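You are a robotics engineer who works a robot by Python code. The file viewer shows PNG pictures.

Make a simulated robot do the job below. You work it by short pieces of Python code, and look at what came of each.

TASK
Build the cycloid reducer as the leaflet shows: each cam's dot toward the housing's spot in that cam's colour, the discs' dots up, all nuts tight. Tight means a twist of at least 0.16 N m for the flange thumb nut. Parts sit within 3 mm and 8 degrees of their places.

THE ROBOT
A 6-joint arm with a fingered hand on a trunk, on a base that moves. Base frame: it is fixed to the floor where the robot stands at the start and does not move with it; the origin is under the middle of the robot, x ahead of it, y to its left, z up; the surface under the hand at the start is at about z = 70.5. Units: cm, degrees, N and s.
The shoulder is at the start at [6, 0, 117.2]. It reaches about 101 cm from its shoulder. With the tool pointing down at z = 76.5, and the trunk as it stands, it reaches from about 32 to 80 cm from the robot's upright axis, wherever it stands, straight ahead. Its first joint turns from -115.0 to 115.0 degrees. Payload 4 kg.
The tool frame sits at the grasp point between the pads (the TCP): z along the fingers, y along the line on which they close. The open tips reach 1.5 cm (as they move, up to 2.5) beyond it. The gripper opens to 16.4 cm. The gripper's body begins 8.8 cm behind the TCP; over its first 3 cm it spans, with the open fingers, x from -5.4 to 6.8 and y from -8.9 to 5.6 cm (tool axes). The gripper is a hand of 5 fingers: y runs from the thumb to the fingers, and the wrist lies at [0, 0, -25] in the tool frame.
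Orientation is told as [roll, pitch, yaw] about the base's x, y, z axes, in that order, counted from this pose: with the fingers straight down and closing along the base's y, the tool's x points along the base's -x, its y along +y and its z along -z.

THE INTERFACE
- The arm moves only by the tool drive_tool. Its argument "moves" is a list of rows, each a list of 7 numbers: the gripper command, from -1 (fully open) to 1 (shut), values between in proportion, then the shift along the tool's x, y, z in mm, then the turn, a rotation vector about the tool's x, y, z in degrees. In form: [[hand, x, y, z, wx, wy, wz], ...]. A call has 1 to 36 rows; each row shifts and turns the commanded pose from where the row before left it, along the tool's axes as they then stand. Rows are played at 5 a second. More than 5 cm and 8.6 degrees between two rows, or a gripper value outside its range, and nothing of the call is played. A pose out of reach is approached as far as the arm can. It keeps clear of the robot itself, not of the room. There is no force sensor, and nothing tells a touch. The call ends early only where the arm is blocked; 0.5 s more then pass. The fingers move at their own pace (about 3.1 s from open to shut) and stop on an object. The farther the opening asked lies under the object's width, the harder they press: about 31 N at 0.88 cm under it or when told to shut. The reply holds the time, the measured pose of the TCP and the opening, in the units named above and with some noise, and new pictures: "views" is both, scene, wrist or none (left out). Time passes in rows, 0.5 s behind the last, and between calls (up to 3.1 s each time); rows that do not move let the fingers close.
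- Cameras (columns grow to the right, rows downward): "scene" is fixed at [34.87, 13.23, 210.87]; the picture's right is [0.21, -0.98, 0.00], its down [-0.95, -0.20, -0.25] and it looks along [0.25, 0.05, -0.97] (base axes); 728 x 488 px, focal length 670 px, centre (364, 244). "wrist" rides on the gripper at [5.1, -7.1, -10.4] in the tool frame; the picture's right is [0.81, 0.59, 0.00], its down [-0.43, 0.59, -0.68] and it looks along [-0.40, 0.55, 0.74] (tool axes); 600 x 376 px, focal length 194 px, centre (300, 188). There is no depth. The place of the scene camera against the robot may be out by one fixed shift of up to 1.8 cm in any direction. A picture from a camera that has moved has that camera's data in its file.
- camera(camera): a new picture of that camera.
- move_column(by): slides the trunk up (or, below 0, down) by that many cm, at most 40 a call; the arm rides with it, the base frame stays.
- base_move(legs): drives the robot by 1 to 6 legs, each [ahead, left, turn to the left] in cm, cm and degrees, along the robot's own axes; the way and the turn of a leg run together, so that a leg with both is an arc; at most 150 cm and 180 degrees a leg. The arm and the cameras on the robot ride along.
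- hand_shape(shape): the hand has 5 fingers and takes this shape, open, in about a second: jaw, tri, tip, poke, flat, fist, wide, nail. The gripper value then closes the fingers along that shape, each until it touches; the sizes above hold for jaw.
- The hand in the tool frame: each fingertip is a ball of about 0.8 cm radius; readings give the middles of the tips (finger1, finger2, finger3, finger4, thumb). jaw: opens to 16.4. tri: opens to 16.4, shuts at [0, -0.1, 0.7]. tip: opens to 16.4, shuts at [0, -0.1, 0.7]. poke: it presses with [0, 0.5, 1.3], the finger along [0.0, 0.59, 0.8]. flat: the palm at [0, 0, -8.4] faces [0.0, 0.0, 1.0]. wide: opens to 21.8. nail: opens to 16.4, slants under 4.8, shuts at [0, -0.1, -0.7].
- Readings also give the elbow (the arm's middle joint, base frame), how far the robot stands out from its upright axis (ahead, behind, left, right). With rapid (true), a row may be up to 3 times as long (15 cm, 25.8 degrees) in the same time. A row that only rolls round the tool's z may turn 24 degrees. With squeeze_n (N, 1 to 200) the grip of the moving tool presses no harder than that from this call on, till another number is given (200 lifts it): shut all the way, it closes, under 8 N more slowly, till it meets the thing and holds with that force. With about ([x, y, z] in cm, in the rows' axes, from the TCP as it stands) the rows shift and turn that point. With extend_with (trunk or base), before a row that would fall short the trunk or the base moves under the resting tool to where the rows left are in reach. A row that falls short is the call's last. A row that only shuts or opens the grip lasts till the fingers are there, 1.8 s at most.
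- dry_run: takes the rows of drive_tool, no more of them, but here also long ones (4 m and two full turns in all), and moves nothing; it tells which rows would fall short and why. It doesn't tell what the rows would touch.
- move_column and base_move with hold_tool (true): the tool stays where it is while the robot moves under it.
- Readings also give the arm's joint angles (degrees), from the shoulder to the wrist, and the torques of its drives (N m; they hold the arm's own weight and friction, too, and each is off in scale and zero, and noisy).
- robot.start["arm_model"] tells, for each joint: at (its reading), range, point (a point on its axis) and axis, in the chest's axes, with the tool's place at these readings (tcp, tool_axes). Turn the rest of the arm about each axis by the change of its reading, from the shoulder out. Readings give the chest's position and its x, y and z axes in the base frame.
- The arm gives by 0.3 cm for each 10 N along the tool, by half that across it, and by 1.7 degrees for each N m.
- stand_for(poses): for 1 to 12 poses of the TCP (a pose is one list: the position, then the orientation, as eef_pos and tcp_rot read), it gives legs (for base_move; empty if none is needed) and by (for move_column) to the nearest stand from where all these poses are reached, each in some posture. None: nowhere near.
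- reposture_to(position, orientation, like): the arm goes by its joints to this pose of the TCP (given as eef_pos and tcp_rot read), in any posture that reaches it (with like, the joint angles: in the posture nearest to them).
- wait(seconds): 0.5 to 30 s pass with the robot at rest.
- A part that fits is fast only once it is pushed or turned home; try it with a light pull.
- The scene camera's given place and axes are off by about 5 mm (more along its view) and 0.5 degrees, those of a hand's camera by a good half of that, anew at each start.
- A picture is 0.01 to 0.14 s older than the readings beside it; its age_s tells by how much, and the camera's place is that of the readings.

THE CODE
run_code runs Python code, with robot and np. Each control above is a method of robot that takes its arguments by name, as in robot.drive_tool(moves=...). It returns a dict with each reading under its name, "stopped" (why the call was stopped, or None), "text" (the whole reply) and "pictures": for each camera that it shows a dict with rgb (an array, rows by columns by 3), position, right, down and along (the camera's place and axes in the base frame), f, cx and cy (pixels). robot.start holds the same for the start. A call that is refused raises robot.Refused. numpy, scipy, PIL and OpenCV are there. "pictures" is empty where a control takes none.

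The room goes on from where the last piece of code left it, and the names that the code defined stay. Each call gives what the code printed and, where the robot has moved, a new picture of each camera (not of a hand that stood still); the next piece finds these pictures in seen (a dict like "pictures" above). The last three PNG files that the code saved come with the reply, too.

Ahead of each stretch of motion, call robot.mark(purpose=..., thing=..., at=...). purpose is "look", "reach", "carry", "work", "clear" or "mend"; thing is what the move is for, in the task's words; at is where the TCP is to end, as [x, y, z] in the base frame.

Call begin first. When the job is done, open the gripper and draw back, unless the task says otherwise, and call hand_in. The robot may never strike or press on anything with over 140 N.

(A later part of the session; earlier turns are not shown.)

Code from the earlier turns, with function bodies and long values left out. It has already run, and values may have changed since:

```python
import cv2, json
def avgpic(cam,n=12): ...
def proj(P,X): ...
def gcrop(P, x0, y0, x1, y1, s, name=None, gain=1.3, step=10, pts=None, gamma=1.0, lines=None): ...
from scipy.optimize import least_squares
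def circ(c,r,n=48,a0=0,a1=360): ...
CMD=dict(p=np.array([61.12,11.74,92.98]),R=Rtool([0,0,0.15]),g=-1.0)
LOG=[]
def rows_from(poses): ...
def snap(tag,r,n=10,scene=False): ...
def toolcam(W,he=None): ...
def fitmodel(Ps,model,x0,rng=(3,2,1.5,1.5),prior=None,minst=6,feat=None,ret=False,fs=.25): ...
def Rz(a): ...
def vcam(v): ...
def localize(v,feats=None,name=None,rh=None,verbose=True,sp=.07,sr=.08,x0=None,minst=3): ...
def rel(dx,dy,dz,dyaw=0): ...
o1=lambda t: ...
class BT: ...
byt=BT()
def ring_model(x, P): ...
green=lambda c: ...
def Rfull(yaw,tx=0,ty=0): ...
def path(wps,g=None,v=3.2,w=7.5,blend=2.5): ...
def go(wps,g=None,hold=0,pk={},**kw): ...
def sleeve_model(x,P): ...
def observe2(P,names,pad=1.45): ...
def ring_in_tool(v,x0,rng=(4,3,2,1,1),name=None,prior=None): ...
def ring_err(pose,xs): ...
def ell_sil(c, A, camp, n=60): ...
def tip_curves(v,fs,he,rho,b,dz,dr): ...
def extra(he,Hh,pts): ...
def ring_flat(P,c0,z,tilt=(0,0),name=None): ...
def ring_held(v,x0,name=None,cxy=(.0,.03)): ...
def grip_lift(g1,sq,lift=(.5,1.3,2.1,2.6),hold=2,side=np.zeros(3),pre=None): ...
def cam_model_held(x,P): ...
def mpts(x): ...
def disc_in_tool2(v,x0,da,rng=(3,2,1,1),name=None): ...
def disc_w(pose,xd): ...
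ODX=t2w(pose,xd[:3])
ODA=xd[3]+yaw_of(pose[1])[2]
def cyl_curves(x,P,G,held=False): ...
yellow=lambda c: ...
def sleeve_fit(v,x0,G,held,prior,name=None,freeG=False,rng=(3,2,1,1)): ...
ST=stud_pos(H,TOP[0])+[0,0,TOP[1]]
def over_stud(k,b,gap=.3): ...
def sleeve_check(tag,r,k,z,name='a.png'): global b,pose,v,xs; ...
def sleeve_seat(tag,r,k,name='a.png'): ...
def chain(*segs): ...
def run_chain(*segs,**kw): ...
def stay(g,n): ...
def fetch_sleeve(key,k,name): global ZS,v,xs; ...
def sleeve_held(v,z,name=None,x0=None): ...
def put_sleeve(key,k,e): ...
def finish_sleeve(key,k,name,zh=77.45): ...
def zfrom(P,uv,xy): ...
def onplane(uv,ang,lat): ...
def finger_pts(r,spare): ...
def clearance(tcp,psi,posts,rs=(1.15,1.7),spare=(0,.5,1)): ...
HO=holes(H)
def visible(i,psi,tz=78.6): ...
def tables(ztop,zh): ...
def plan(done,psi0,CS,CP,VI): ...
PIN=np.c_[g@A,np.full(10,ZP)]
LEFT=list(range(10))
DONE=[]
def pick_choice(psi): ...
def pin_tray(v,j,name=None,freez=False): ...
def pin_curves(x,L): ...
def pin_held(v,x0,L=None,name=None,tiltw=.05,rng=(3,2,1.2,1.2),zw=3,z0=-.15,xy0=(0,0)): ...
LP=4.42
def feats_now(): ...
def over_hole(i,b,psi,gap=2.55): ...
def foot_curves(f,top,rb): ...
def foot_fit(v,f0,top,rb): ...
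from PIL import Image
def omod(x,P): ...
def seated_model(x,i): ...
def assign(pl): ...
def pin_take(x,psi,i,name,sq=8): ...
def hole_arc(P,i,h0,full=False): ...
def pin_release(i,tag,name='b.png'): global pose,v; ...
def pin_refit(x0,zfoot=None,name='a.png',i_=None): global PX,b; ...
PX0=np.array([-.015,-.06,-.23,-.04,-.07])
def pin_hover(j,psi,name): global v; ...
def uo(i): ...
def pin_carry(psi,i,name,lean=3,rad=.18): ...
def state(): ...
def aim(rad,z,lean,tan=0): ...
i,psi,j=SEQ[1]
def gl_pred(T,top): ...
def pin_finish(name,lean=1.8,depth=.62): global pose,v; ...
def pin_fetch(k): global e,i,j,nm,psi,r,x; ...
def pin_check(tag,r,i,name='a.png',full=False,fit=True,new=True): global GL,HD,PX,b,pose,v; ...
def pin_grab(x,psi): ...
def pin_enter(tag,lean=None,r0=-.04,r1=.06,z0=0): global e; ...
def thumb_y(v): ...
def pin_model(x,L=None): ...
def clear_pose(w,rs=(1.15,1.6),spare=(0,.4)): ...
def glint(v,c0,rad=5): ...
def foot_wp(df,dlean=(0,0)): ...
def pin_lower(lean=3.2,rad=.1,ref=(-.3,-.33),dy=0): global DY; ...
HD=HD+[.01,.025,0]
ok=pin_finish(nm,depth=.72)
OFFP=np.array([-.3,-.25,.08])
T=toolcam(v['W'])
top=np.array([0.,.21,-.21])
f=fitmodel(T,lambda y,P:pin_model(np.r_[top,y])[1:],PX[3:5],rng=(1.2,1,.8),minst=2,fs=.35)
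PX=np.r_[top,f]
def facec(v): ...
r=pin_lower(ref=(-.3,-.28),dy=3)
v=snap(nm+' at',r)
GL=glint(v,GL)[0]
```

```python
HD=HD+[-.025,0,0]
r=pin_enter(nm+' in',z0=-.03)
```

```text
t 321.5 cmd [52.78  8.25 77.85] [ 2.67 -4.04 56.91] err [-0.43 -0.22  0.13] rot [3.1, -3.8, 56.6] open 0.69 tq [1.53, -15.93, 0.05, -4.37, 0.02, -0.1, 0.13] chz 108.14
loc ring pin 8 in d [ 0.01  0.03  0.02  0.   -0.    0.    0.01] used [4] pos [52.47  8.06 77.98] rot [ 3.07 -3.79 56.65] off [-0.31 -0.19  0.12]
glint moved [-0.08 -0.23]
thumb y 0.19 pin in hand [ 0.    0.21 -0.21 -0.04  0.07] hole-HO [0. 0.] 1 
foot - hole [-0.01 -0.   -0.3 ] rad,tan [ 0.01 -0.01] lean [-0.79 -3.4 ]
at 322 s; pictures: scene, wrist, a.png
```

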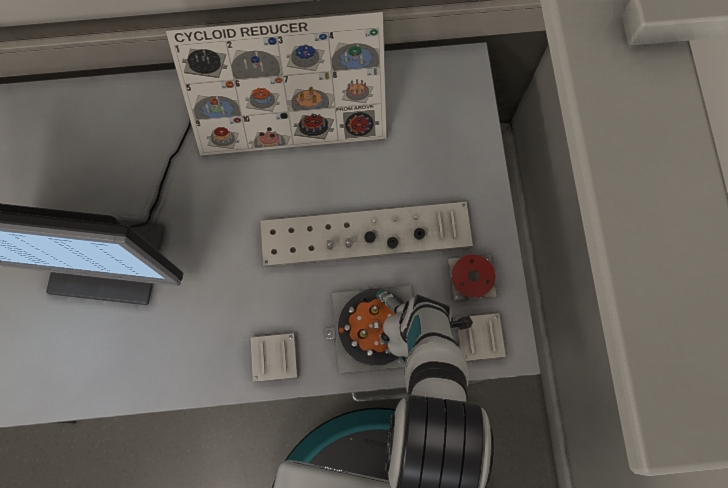

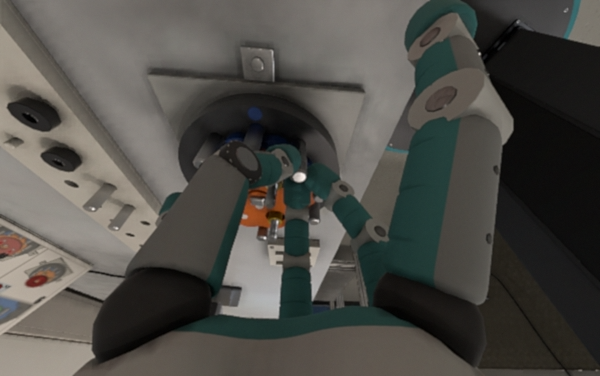

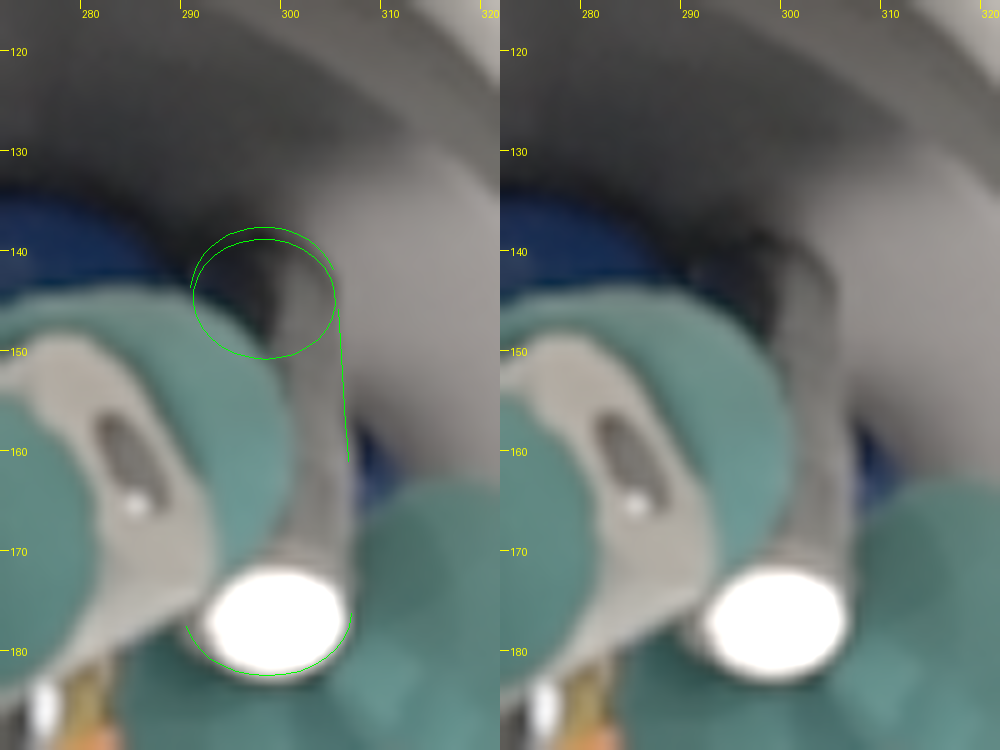

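```python
ok=pin_finish(nm,depth=.66)
for hole,extra in ((3,[]),(2,[3]),(2,[]),(3,[2])):
    u=uo(hole); D0=list(DONE); DONE.extend(extra); out=[]
    for ps in range(-60,97,6):
        w=(*(HO[hole]+.2*u+[0,0,4.0]-OFFP),ps,-3*u[1],3*u[0]); c=clear_pose(w,rs=(1.15,1.9),spare=(0,.5,1))[0]
        if c[0]>.2: out.append((ps,c[0],c[1],round(float(visible(hole,ps)),1)))
    DONE[:]=D0; print(hole,extra,out)
```

```text
t 322.8 cmd [52.8   8.37 77.5 ] [ 1.91 -2.51 56.96] err [-0.44 -0.34  0.22] rot [1.8, -2.2, 56.8] open 0.69 tq [1.11, -17.38, 0.11, -4.39, -0.14, -0.1, 0.06] chz 108.14
t 324.5 cmd [52.8   8.37 77.6 ] [ 1.91 -2.51 56.96] err [-0.29 -0.2  -0.02] rot [1.7, -2.2, 56.8] open 2.45 tq [1.37, -15.94, 0.03, -4.62, -0.06, -0.23, 0.07] chz 108.14
loc ring pin 8 rel d [-0.05  0.09  0.04  0.01  0.    0.01  0.01] used [4] pos [52.51  8.24 77.67] rot [ 1.66 -2.19 56.76] off [-0.29 -0.13  0.07]
fit [52.404, 8.44, 77.0] n 17 med 0.13 inl 0.94
top above housing 3.336175628146435
3 [] [(0, 0.26, 'pin4', -0.3), (6, 0.21, 'stud0', -0.2), (66, 0.22, 'stud0', 0.4), (72, 0.48, 'stud0', 0.4), (78, 0.21, 'stud0', 0.5)]
2 [3] [(-6, 0.25, 'pin3', -0.8), (42, 0.27, 'pin5', -0.2), (66, 0.38, 'pin1', 0.3), (72, 0.22, 'pin1', 0.3)]
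2 [] [(-6, 0.29, 'stud0', -0.8), (0, 0.22, 'pin1', -0.8), (42, 0.27, 'pin5', -0.2), (66, 0.38, 'pin1', 0.3), (72, 0.22, 'pin1', 0.3)]
3 [2] [(6, 0.21, 'stud0', -0.2), (78, 0.21, 'stud0', 0.5)]
at 325 s; pictures: scene, wrist, b.png
```

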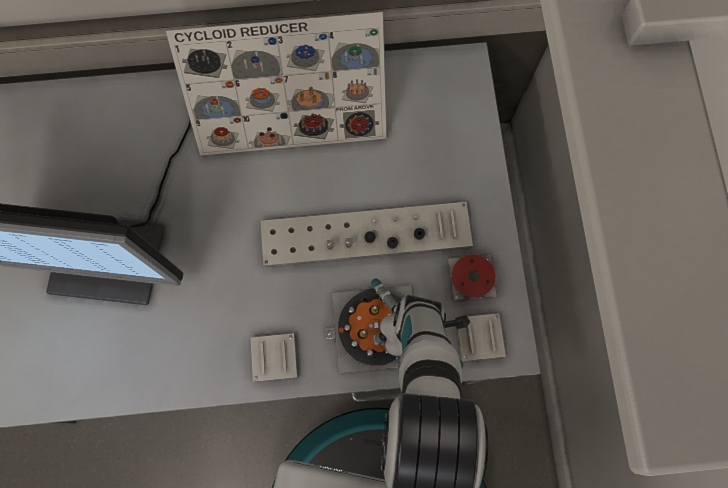

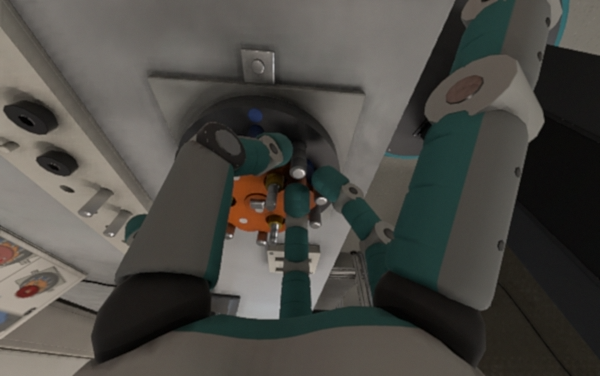

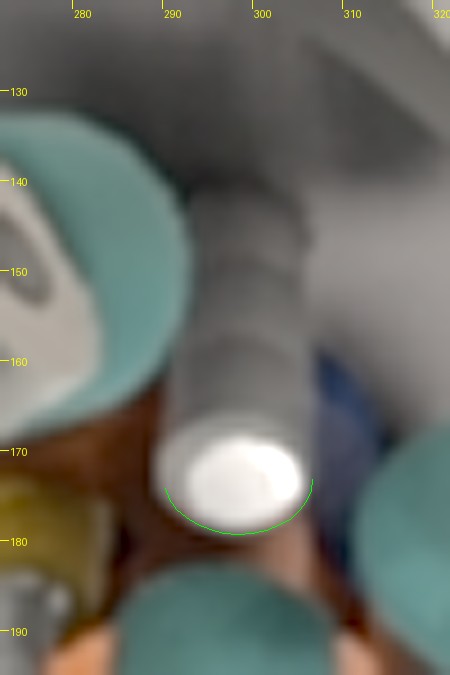

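```python
print([(l['rot'][2].round(),l['cmd'][:2].round().tolist(),l['r']['joint angles']) for l in LOG[-8:] ][::2] if 'joint angles' in LOG[-1]['r'] else LOG[-1]['r'].keys())
ps,_=path([rel(0,0,80.9-CMD['p'][2]),(PIN[6,0],PIN[6,1]+.4,80.9,72,0,0),(PIN[6,0],PIN[6,1]+.4,75.7,72,0,0)],v=3,blend=1.0)
print(robot.dry_run(moves=rows_from(ps))['text'])
```

```text
[(np.float64(15.0), [49.0, 18.0], [-23.2, 22.1, 0.0, 137.3, -0.8, 17.3, -80.6]), (np.float64(54.0), [68.0, 31.0], [-27.8, 46.3, 0.0, 89.9, -0.1, 43.8, -115.8]), (np.float64(57.0), [53.0, 8.0], [-4.2, 22.6, 0.0, 134.2, 12.4, 23.7, -153.9]), (np.float64(57.0), [53.0, 8.0], [-5.7, 24.3, 0.0, 133.8, 7.7, 22.0, -148.1])]
every row is in reach
fingertips at the last pose, as now bent (base frame): [[69.1, 15.2, 76.7], [67.2, 26.5, 75.1], [67.9, 28.7, 75.1], [76.1, 36.6, 76.8], [70.8, 26.4, 75.1]]
at 325 s; pictures: scene, wrist
```

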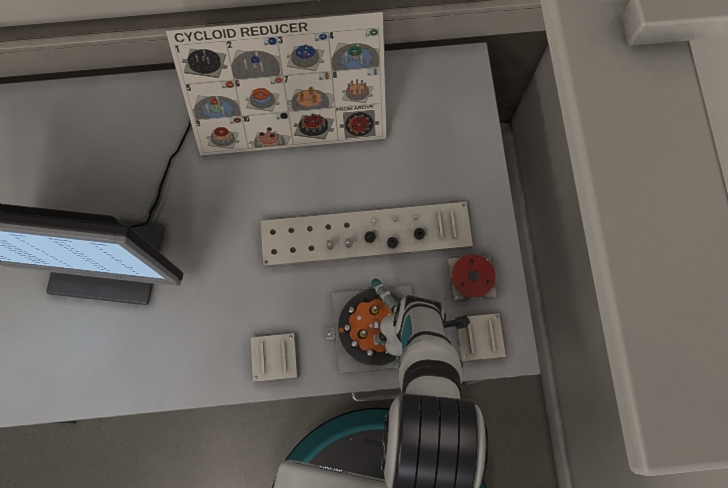

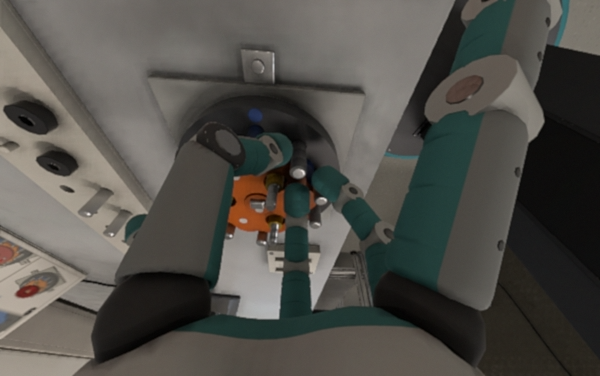

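```python
OFFP=np.array([-.33,-.22,.1])
pin_fetch(7)
for DY in (-3,0,3): print(DY,np.round(aim(0,-.62,3.2),1),clear_pose(aim(0,-.62,3.2)),clear_pose(aim(0,-.62,1.8),rs=(1.15,1.95),spare=(0,.5,1)))
DY=0
```

```text
t 327.7 cmd [69.36 27.36 77.4 ] [ 0.  0. 72.] err [-0.36 -0.41 -0.01] rot [0.2, 0.0, 71.9] open 2.45 tq [1.68, -24.85, -0.19, -7.31, 0.09, -0.08, 0.05] chz 108.07
fit [0.067, -0.331, -1.881] n 31 med 0.16 inl 0.84
expected [ 0.14 -0.35 -1.88] top z 75.55240530821675
t 331.5 cmd [69.71 27.31 78.08] [ 0.  0. 72.] err [-0.21 -0.28  0.1 ] rot [0.2, 0.0, 71.9] open 0.85 tq [1.43, -24.77, -0.08, -7.73, 0.01, -0.02, 0.08] chz 108.07
carry z 81.6 3.6059623438737276 4.910242989660609
t 334.0 cmd [60.7  14.12 80.83] [ 2.87  0.89 72.02] err [-0.28 -0.34  0.15] rot [2.9, 1.1, 71.9] open 0.85 tq [1.25, -19.88, 0.09, -6.06, -0.12, -0.07, 0.12] chz 108.07
loc ring pin 9 over d [-0.09  0.09 -0.05  0.03  0.01  0.01 -0.01] used [1 3] pos [60.43 13.86 80.93] rot [ 2.86  1.13 71.94] off [-0.27 -0.26  0.1 ]
thumb y 0.02 pin in hand [ 0.36  0.23 -0.2  -0.09 -0.04] hole-HO [-0.    0.01] 1 
foot - hole [ 0.19 -0.13  2.65] rad,tan [ 0.19 -0.12] lean [1.58 6.83]
-3 [60.6 13.7 77.5 69.   7.   4.3] [(0.51, 'stud0'), (1.02, 'pin4'), (2.4, 'stud2')] [(0.36, 'stud0'), (1.03, 'pin4'), (1.96, 'stud2')]
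0 [60.6 13.7 77.5 72.   6.9  4.6] [(0.41, 'stud0'), (0.93, 'pin4'), (2.43, 'stud2')] [(0.25, 'stud0'), (0.92, 'pin4'), (1.97, 'stud2')]
3 [60.7 13.7 77.5 75.   6.8  5. ] [(0.31, 'stud0'), (0.83, 'pin4'), (2.47, 'stud2')] [(0.12, 'stud0'), (0.8, 'pin4'), (2.02, 'stud2')]
at 334 s; pictures: scene, wrist, c.png, a.png
```

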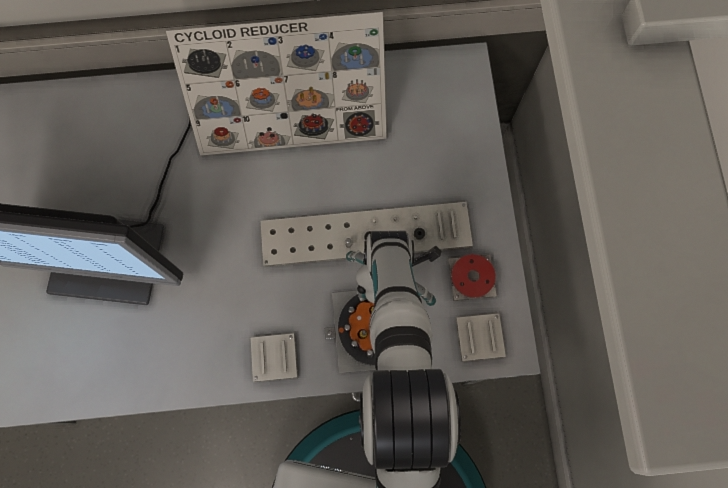

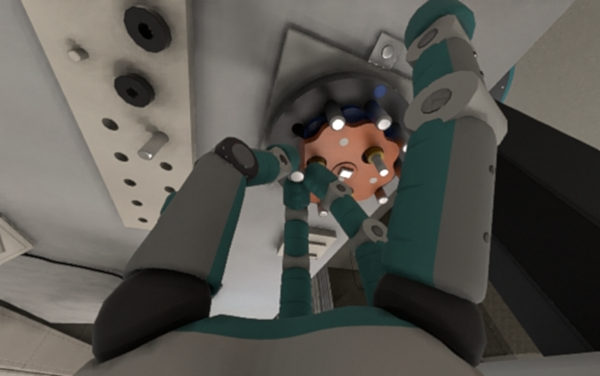

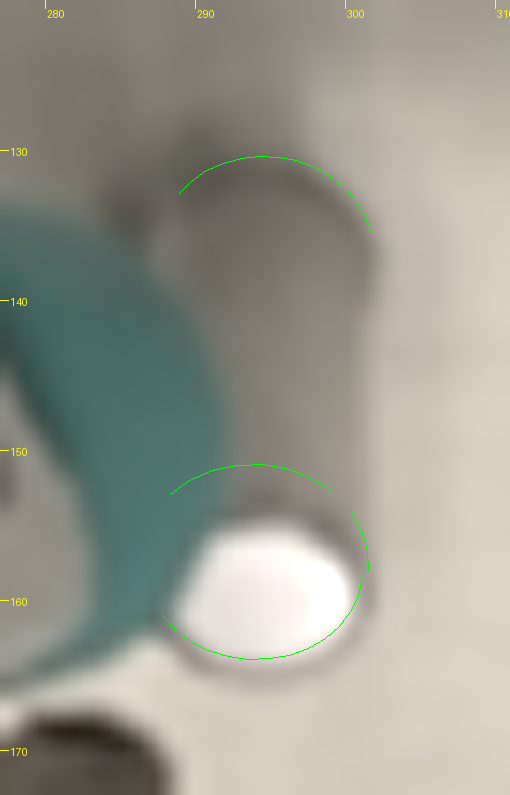

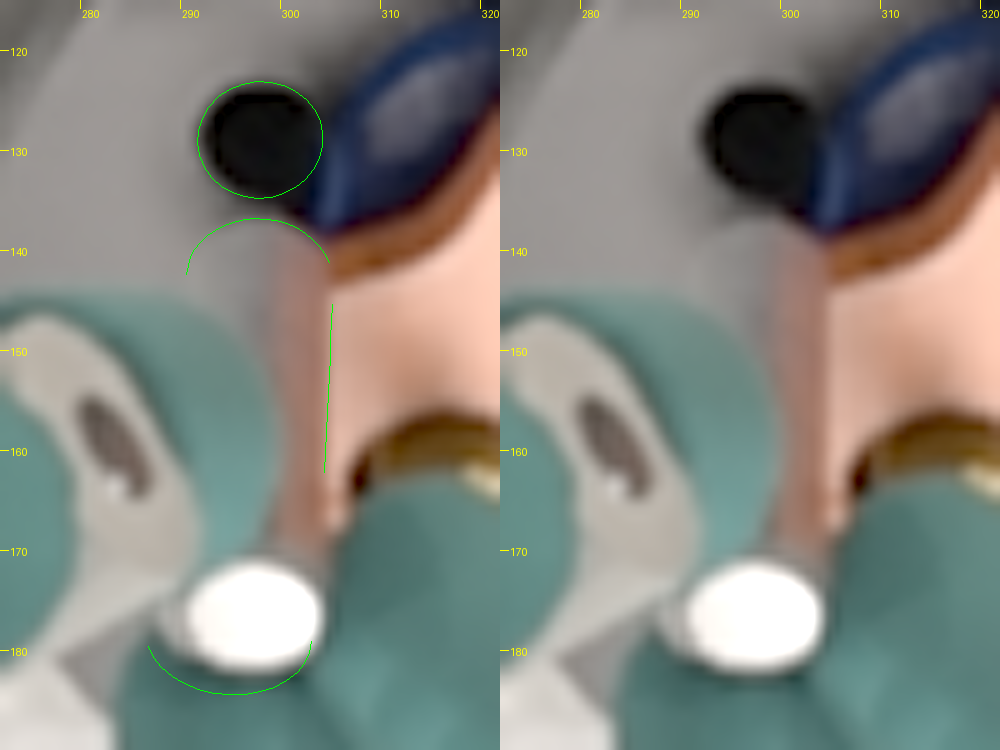

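```python
def top_from_face(c,ty):
    T=toolcam(v['W']); return least_squares(lambda x:np.r_[proj(T,x[None])[0]-c,(x[1]-ty)*15,(x[2]+.19)*10],[0,ty,-.2]).x
T=toolcam(v['W']); top=top_from_face([296.6,176.7],.03); print(top)
f=fitmodel(T,lambda y,P:pin_model(np.r_[top,y])[1:],[-.05,-.08],rng=(1.2,1,.8),minst=2,fs=.35); PX=np.r_[top,f]; b=np.r_[f,top[2]-LP]; print(state())
for DY in (-3,0,3): print(DY,np.round(aim(0,-.62,3.2),1),clear_pose(aim(0,-.62,3.2)),clear_pose(aim(0,-.62,1.8),rs=(1.15,1.95),spare=(0,.5,1)))
DY=0
r=pin_lower(ref=(-.28,-.24)); v=snap(nm+' at',r); GL=glint(v,(297,177))[0]; e=pin_check('',r,i,new=False)
```

```text
[ 0.07  0.04 -0.18]
fit [-0.044, -0.046] n 26 med 0.24 inl 0.96
(array([ 0.21, -0.08,  2.67]), array([2.52, 1.94]))
-3 [60.5 14.  77.5 69.   2.1  3.6] [(0.42, 'stud0'), (1.36, 'pin4'), (2.59, 'stud2')] [(0.35, 'stud0'), (1.36, 'pin4'), (2.15, 'stud2')]
0 [60.5 14.  77.5 72.   2.   3.7] [(0.5, 'stud0'), (1.27, 'pin4'), (2.55, 'stud2')] [(0.38, 'stud0'), (1.26, 'pin4'), (2.11, 'stud2')]
3 [60.5 14.  77.5 75.   2.   3.8] [(0.37, 'stud0'), (1.17, 'pin4'), (2.54, 'stud2')] [(0.26, 'stud0'), (1.14, 'pin4'), (2.08, 'stud2')]
t 335.7 cmd [60.65 14.03 78.45] [ 4.13 -0.79 71.97] err [-0.35 -0.27  0.23] rot [4.1, -0.4, 71.9] open 0.86 tq [0.68, -20.33, -0.26, -6.03, -0.01, -0.06, 0.16] chz 108.03
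loc ring pin 9 at d [ 0.05  0.02 -0.03  0.01 -0.01  0.01 -0.02] used [3] pos [60.38 13.73 78.61] rot [ 4.09 -0.47 71.92] off [-0.27 -0.3   0.15]
glint moved [0. 0.]
thumb y 0.02 pin in hand [ 0.07  0.04 -0.18 -0.04 -0.01] hole-HO [ 0.02 -0.02] 0.72 
foot - hole [ 0.04 -0.02  0.35] rad,tan [ 0.04 -0.02] lean [ 3.66 -0.14]
at 336 s; pictures: scene, wrist, a.png
```

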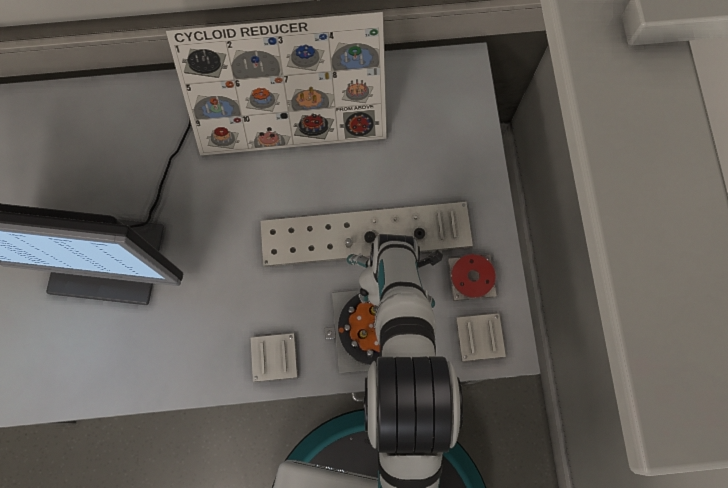

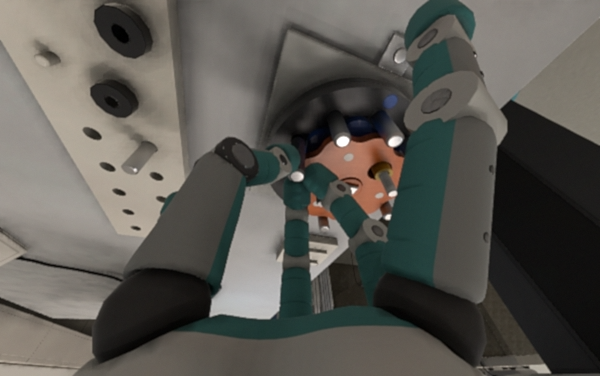

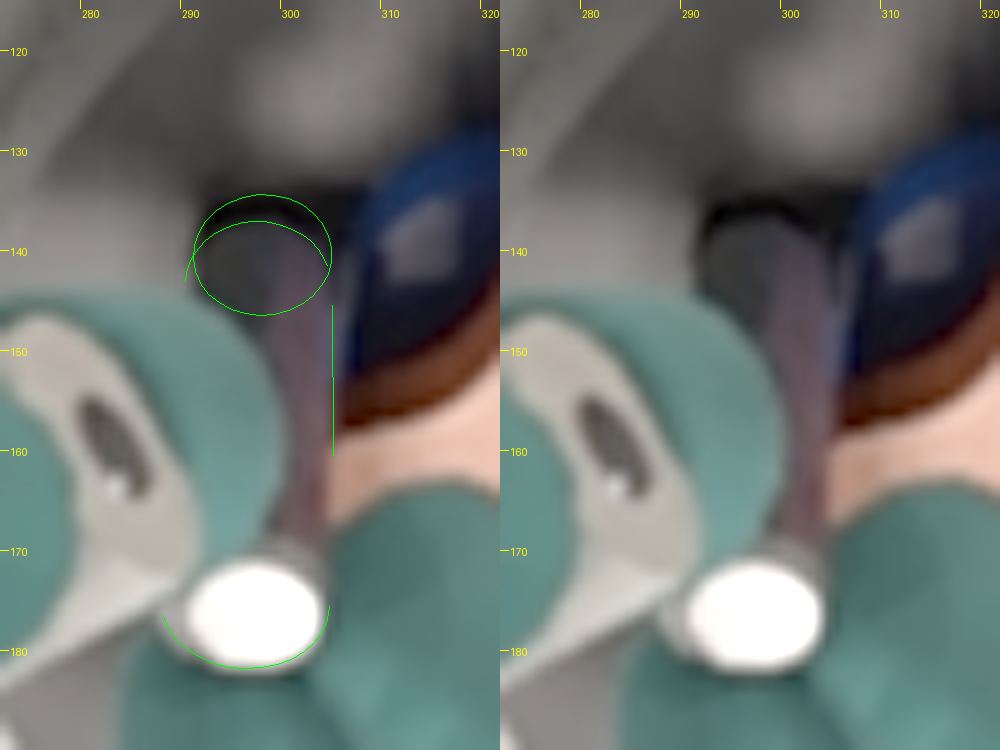

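```python
r=pin_enter(nm+' in',r0=-.03,r1=.04,z0=-.03)
```

```text
t 337.8 cmd [60.65 14.06 77.85] [ 4.1  -0.7  71.98] err [-0.34 -0.25  0.09] rot [4.1, -0.4, 71.9] open 0.86 tq [1.64, -20.78, -0.01, -5.67, 0.06, 0.0, 0.09] chz 108.03
loc ring pin 9 in d [ 0.01  0.   -0.    0.   -0.    0.   -0.02] used [3] pos [60.36 13.77 77.91] rot [ 4.06 -0.45 71.88] off [-0.29 -0.29  0.06]
glint moved [ 0.02 -0.01]
thumb y 0.02 pin in hand [ 0.07  0.04 -0.18 -0.04 -0.01] hole-HO [0. 0.] 1 
foot - hole [ 0.05 -0.   -0.34] rad,tan [0.05 0.  ] lean [ 3.64 -0.12]
at 338 s; pictures: scene, wrist, a.png
```

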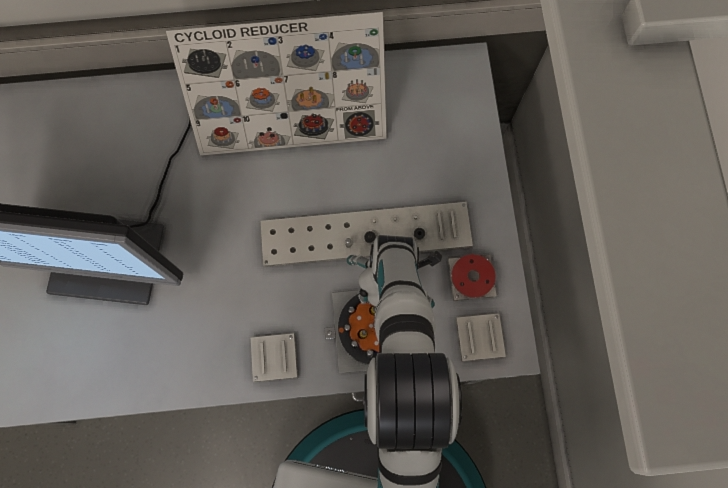

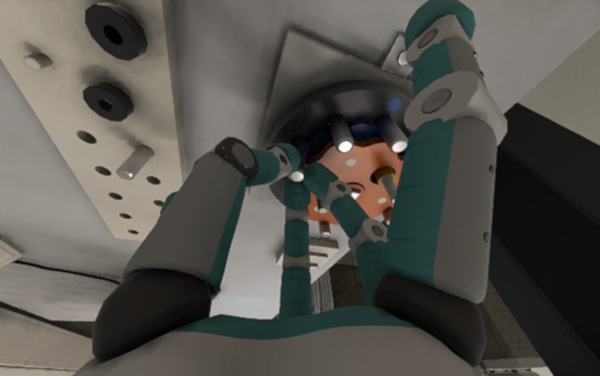

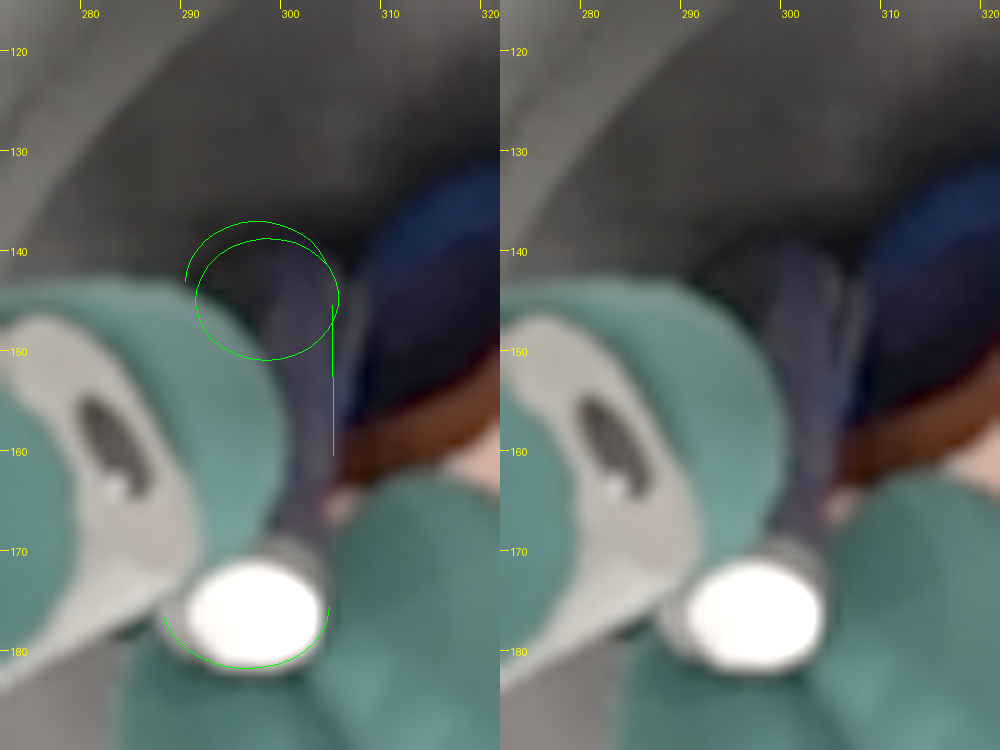

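```python
ok=pin_finish(nm,depth=.62,lean=2.2)
if ok: pin_fetch(8)
```

```text
t 339.1 cmd [60.51 14.07 77.58] [ 2.7  -1.06 71.98] err [-0.44 -0.36  0.08] rot [3.2, -1.0, 71.9] open 0.86 tq [0.78, -20.0, -0.3, -5.53, -0.02, 0.06, 0.14] chz 108.03
t 341.0 cmd [60.51 14.07 77.68] [ 2.7  -1.06 71.98] err [-0.45 -0.32  0.12] rot [3.2, -1.0, 72.0] open 2.37 tq [1.45, -19.86, 0.19, -5.83, -0.02, -0.03, 0.09] chz 108.03
loc ring pin 9 rel d [-0.03 -0.03  0.01  0.02 -0.    0.03 -0.02] used [0 3] pos [60.13 13.74 77.8 ] rot [ 3.11 -1.01 72.02] off [-0.38 -0.33  0.12]
fit [60.002, 13.845, 76.96] n 11 med 0.23 inl 0.91
top above housing 3.295681010035267
t 343.2 cmd [70.55 23.55 77.4 ] [ 0.  0. 66.] err [-0.34 -0.3   0.11] rot [0.2, 0.3, 66.1] open 2.37 tq [1.72, -24.95, -0.08, -7.4, 0.1, -0.15, 0.11] chz 108.09
fit [-0.029, -0.329, -1.917] n 32 med 0.19 inl 0.91
expected [ 0.01 -0.34 -1.91] top z 75.5483092015351
t 346.7 cmd [70.85 23.38 78.08] [ 0.  0. 66.] err [-0.33 -0.42 -0.01] rot [0.1, 0.2, 66.0] open 0.74 tq [1.82, -24.94, -0.32, -7.25, -0.01, -0.02, 0.03] chz 108.09
carry z 81.6 3.8065611273361375 4.233933874927542
t 348.8 cmd [59.57 17.79 80.83] [ 1.54  2.58 66.03] err [-0.3  -0.45  0.03] rot [1.8, 2.7, 66.0] open 0.83 tq [1.66, -18.92, 0.25, -6.44, -0.09, -0.12, -0.03] chz 108.09
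loc ring pin 10 over d [-0.04  0.09  0.02  0.03  0.    0.02 -0.01] used [0 2] pos [59.31 17.4  80.9 ] rot [ 1.76  2.67 66.03] off [-0.25 -0.39  0.07]
thumb y 0.19 pin in hand [ 0.42  0.44 -0.2  -0.13  0.12] hole-HO [-0. -0.] 1 
foot - hole [-0.01 -0.08  2.63] rad,tan [-0.06 -0.06] lean [1.77 9.88]
at 349 s; pictures: scene, wrist, b.png, c.png, a.png
```

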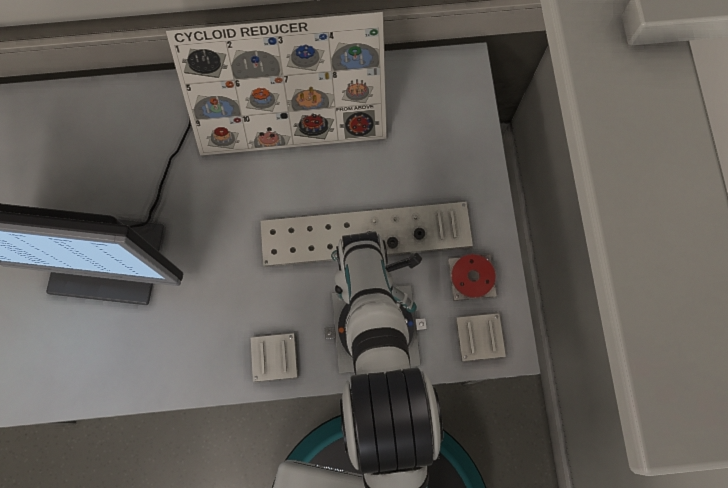

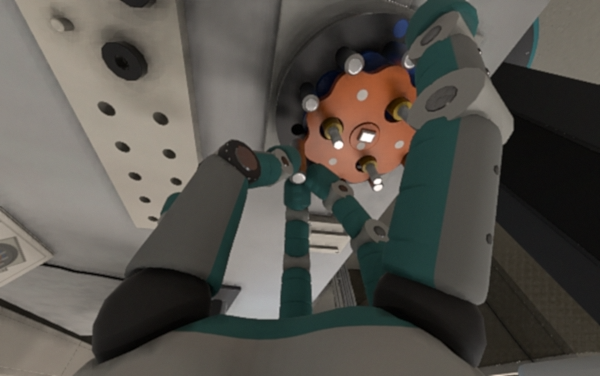

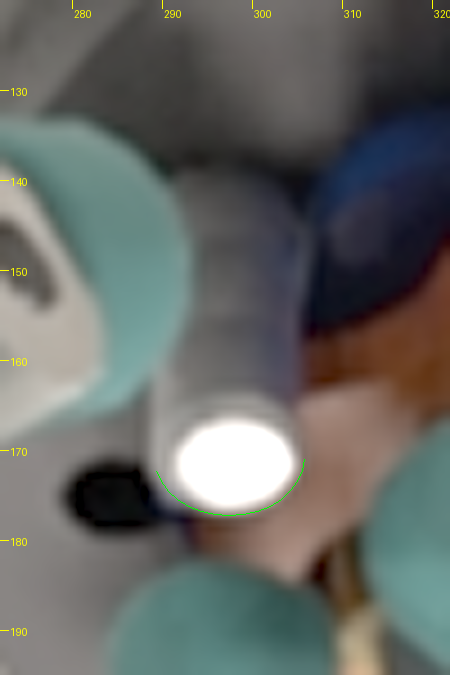

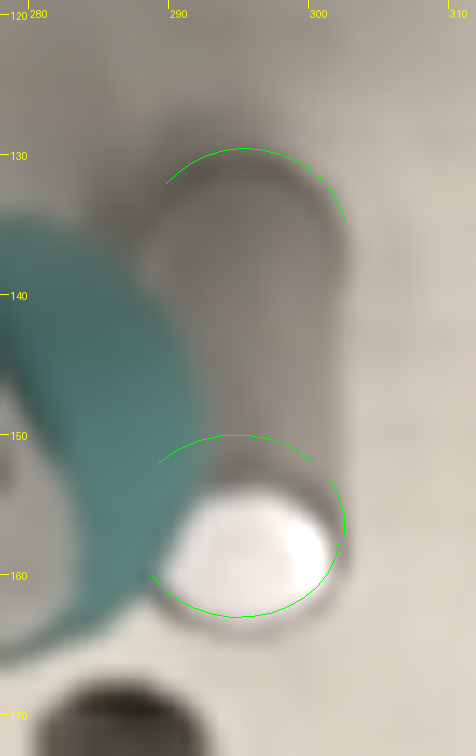

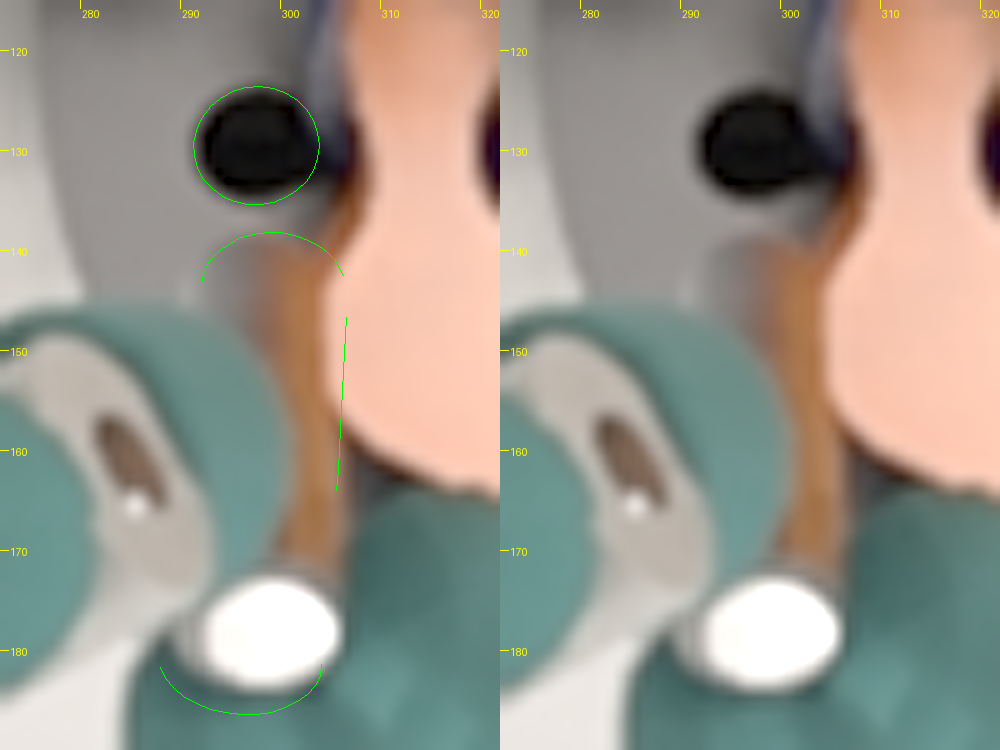

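```python
T=toolcam(v['W']); top=top_from_face([298.4,178.2],.2); print(top)
f=fitmodel(T,lambda y,P:pin_model(np.r_[top,y])[1:2],[-.03,.12],rng=(1.2,1,.8),minst=2,fs=.35,prior=lambda y:np.repeat((y-[-.03,.12])*8,3)); PX=np.r_[top,f]; b=np.r_[f,top[2]-LP]; print(state())
for DY in (-3,0,3): print(DY,np.round(aim(0,-.62,3.2),1),clear_pose(aim(0,-.62,3.2)),clear_pose(aim(0,-.62,2.2),rs=(1.15,1.95),spare=(0,.5,1)))
DY=0
```

```text
[ 0.05  0.21 -0.18]
fit [-0.024, 0.118] n 22 med 0.18 inl 0.82
(array([0.03, 0.01, 2.65]), array([1.99, 3.04]))
-3 [59.6 17.7 77.6 63.  -0.5  3. ] [(0.28, 'pin5'), (0.77, 'pin1'), (0.85, 'pin4')] [(0.2, 'pin5'), (0.55, 'pin1'), (0.83, 'stud0')]
0 [59.6 17.7 77.6 66.  -0.5  3.1] [(0.7, 'pin1'), (0.73, 'pin4'), (0.73, 'stud0')] [(0.46, 'pin1'), (0.69, 'pin5'), (0.7, 'stud0')]
3 [59.6 17.7 77.6 69.  -0.6  3.1] [(0.6, 'stud0'), (0.64, 'pin1'), (0.68, 'pin4')] [(0.37, 'pin1'), (0.57, 'stud0'), (0.72, 'pin4')]
at 349 s; pictures: none, as the robot has not moved
```

```python
r=pin_lower(ref=(-.28,-.32)); v=snap(nm+' at',r); GL=glint(v,(299,178))[0]; e=pin_check('',r,i,new=False)
```

```text
t 350.6 cmd [59.69 17.7  78.47] [ 2.59  1.74 66.04] err [-0.33 -0.39  0.15] rot [2.4, 2.0, 66.1] open 0.86 tq [1.36, -20.8, 0.23, -5.74, 0.02, -0.15, 0.06] chz 108.09
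loc ring pin 10 at d [ 0. -0.  0.  0.  0.  0. -0.] used [] pos [59.44 17.33 78.64] rot [ 2.44  2.02 66.06] off [-0.25 -0.38  0.17]
glint moved [0.2  0.21]
thumb y 0.17 pin in hand [ 0.05  0.21 -0.18 -0.    0.11] hole-HO [0. 0.] 0.33 
foot - hole [0.15 0.01 0.39] rad,tan [ 0.13 -0.07] lean [2.07 1.98]
at 351 s; pictures: scene, wrist, a.png
```

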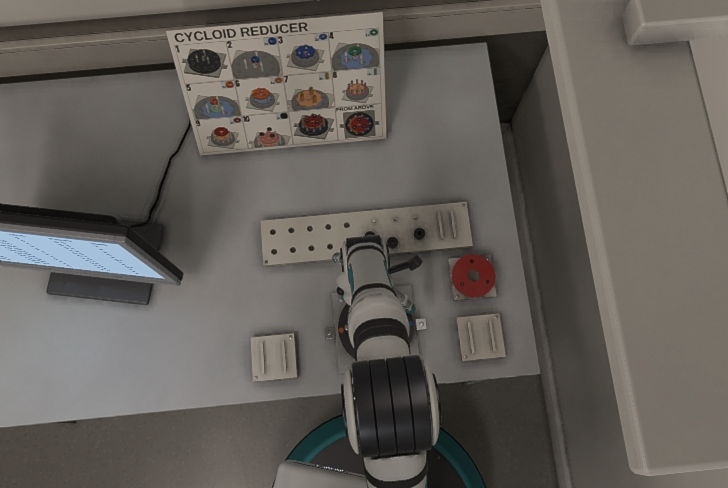

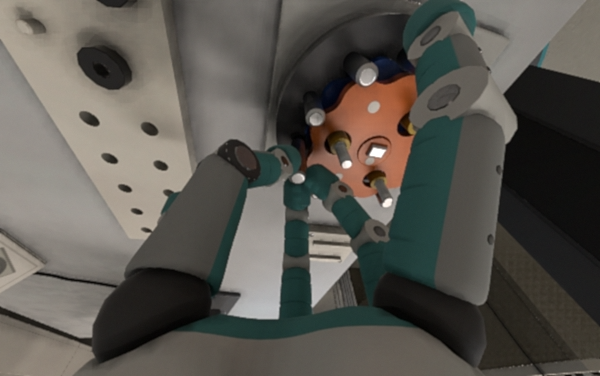

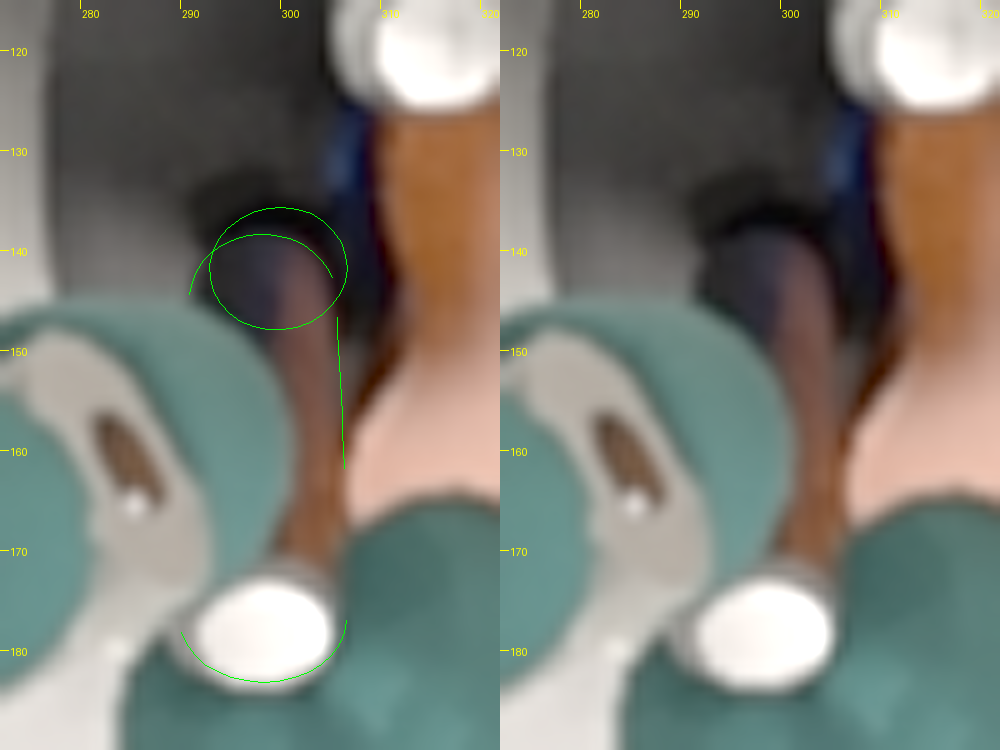

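```python
vo=byt[nm+' over']; Po=vcam(vo); ft=[]
for X,rr in [(ODX+Rz(ODA+60+120*k)@[3.57,0,0],.41) for k in range(3)]+[(HO[k]+[0,0,3.4],.5) for k in (3,4)]+[(np.r_[s[:2],78.76],.3) for s in ST]:
    u=proj(Po,X[None])[0]
    y=fitmodel(Po,lambda y,P:[circ([y[0],y[1],X[2]],y[2],20)],[X[0],X[1],rr],rng=(3,2,1.2),minst=5,prior=lambda y:[(y[2]-rr)*10]); print(u.round(),y-[X[0],X[1],0]); ft.append((np.r_[y[:2],X[2]],y[2]))
use=[ft[k] for k in range(len(ft)) if np.hypot(*(ft[k][0][:2]-([ODX+Rz(ODA+60+120*k)@[3.57,0,0] for k in range(3)]+[HO[3],HO[4]]+list(ST))[k][:2]))<.25]
localize(vo,use); pose=localize(v,use,name='b.png'); localize(vo,feats_now()); print(state())
gcrop(v['W'],280,120,320,160,16,'a.png',4,gamma=.7,lines=[proj(vcam(v),circ(HO[2],.6,30,0,359))])
```

```text
fit [54.996, 17.573, 0.379] n 21 med 0.05 inl 1.0
[334. 163.] [ 0.16 -0.06  0.38]
fit [50.716, 13.149, 0.392] n 21 med 0.05 inl 1.0
[401. 144.] [0.07 0.07 0.39]
fit [56.686, 11.644, 0.397] n 21 med 0.06 inl 1.0
[362.  96.] [ 0.01 -0.08  0.4 ]
fit [60.103, 13.765, 0.572] n 20 med 0.17 inl 0.75
[311. 105.] [ 0.1  -0.08  0.57]
fit [58.934, 10.396, 0.553] n 18 med 0.13 inl 0.83
[355.  66.] [ 0.09 -0.06  0.55]
fit [57.182, 14.845, 0.329] n 21 med 0.11 inl 1.0
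[339. 145.] [0.02 0.01 0.33]
fit [51.982, 16.036, 0.32] n 21 med 0.09 inl 1.0
[378. 182.] [0.04 0.01 0.32]
fit [53.533, 11.011, 0.303] n 6 med 0.08 inl 0.83
[416. 123.] [0.01 0.11 0.3 ]
loc ring pin 10 over d [-0.04  0.09  0.02  0.02  0.    0.01  0.  ] used [0 1 2 3 4 5 6] pos [59.31 17.4  80.9 ] rot [ 1.75  2.68 66.02] off [-0.25 -0.39  0.07]
loc ring pin 10 at d [-0.02  0.04 -0.01  0.   -0.04  0.04 -0.01] used [2 3 4 5 6] pos [59.42 17.37 78.63] rot [ 2.4  2.  66.1] off [-0.27 -0.34  0.16]
loc ring pin 10 over d [-0.04  0.09  0.02  0.03  0.    0.02 -0.01] used [0 2] pos [59.31 17.4  80.9 ] rot [ 1.76  2.67 66.03] off [-0.25 -0.39  0.07]
(array([0.13, 0.05, 0.38]), array([2.03, 1.98]))
at 351 s; pictures: b.png, a.png
```

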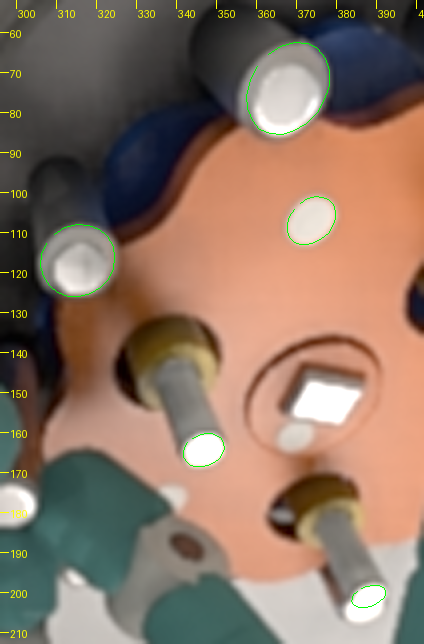

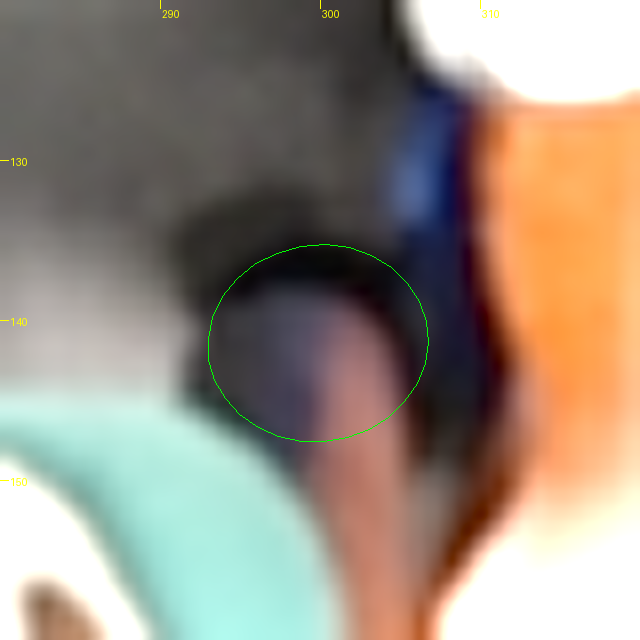

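```python
FX=use; _fn=feats_now
feats_now=lambda: _fn()+FX
r=pin_enter(nm+' in',z0=-.03)
```

```text
t 352.9 cmd [59.63 17.66 77.84] [ 2.98  1.51 66.04] err [-0.36 -0.41  0.04] rot [2.8, 1.6, 66.1] open 0.84 tq [1.04, -20.51, -0.01, -5.72, -0.05, -0.07, 0.11] chz 108.09
loc ring pin 10 in d [-0.05  0.13 -0.02 -0.01 -0.02 -0.06 -0.01] used [5 7 9] pos [59.29 17.36 77.98] rot [ 2.75  1.67 66.04] off [-0.34 -0.29  0.15]
glint moved [ 0.05 -0.02]
thumb y 0.15 pin in hand [ 0.05  0.21 -0.18 -0.    0.11] hole-HO [0. 0.] 1 
foot - hole [-0.01  0.09 -0.26] rad,tan [0.04 0.08] lean [2.21 1.54]
at 353 s; pictures: scene, wrist, a.png
```

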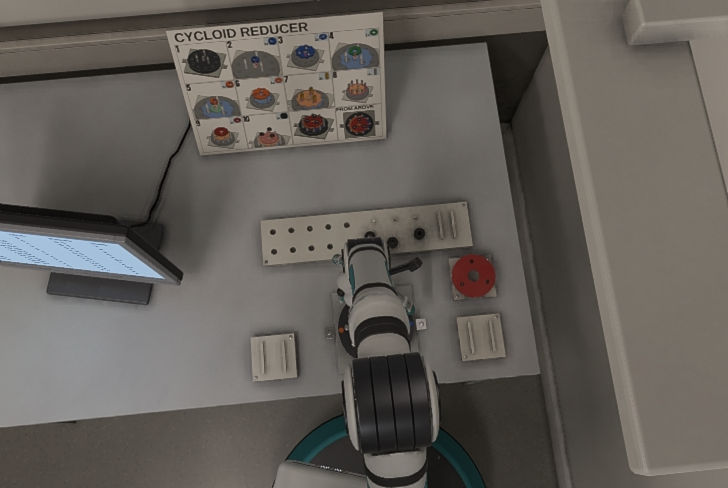

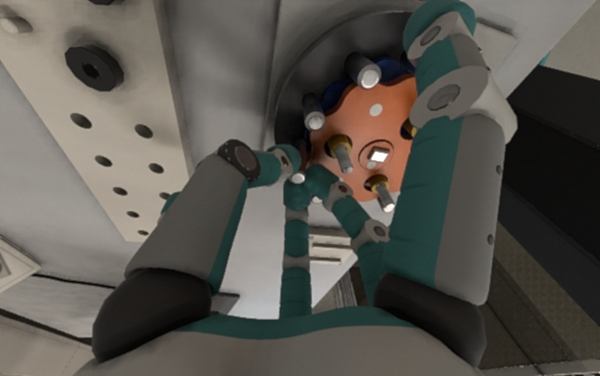

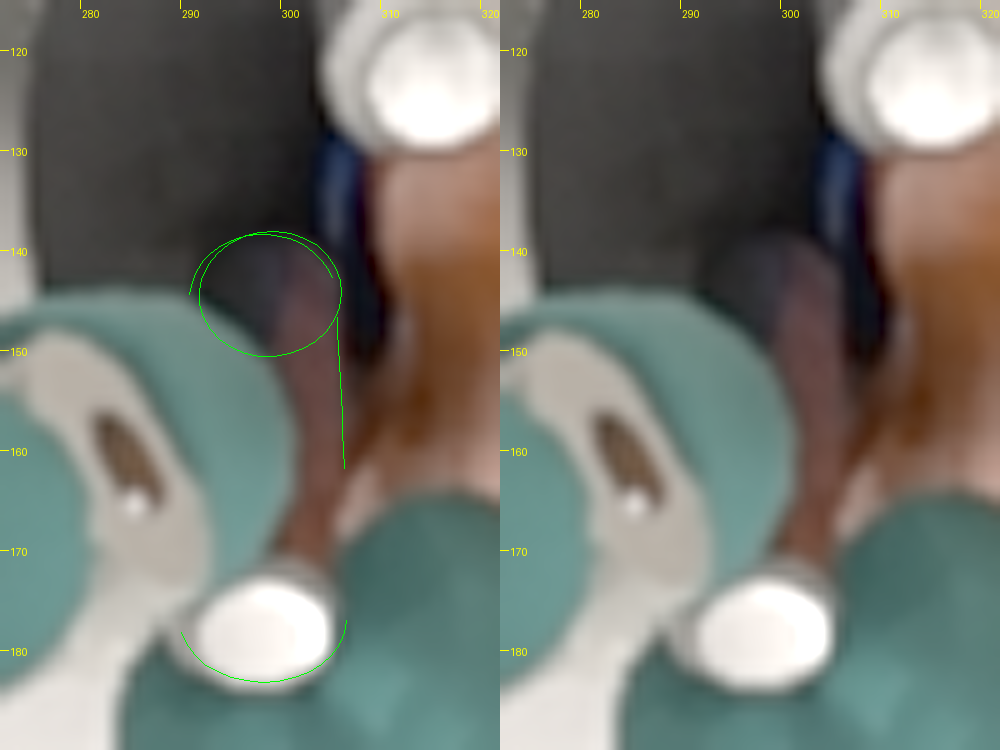

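```python
ok=pin_finish(nm,depth=.62,lean=2.2); print(ok,DONE,LEFT)
I=Image.new('RGB',(1500,1000))
for k,t in enumerate(['ring pin 6 over','ring pin 6 at','ring pin 5 over']):
    w=byt[t]; I.paste(gcrop(w['W'],0 if k<2 else 90,0 if k<2 else 120,170 if k<2 else 260,160 if k<2 else 230,3,None,1.5,gamma=.7),(500*k,0))
Sn,_=avgpic('scene',8); I.paste(gcrop(Sn,440,245,510,310,7,None,1.5,gamma=.8),(0,500)); I.save('a.png')
```

```text
t 353.9 cmd [59.63 17.56 77.48] [ 2.71  1.09 66.03] err [-0.2  -0.4   0.18] rot [2.8, 1.6, 66.1] open 0.93 tq [1.31, -19.89, 0.2, -6.18, -0.06, -0.29, 0.13] chz 108.09
t 355.8 cmd [59.63 17.56 77.58] [ 2.71  1.09 66.03] err [-0.46 -0.37  0.13] rot [2.8, 1.6, 66.1] open 2.3 tq [0.77, -20.46, -0.14, -5.47, 0.11, 0.09, 0.05] chz 108.09
loc ring pin 10 rel d [-0.04  0.08  0.01  0.03 -0.07  0.05 -0.  ] used [2 5 7 9] pos [59.29 17.18 77.65] rot [ 2.71  1.61 66.15] off [-0.33 -0.38  0.07]
fit [58.944, 17.265, 76.997] n 13 med 0.12 inl 0.85
top above housing 3.332949077611886
True [1, 0, 7, 8, 5, 4, 9, 6, 3, 2] []
at 356 s; pictures: scene, wrist, b.png, a.png
```

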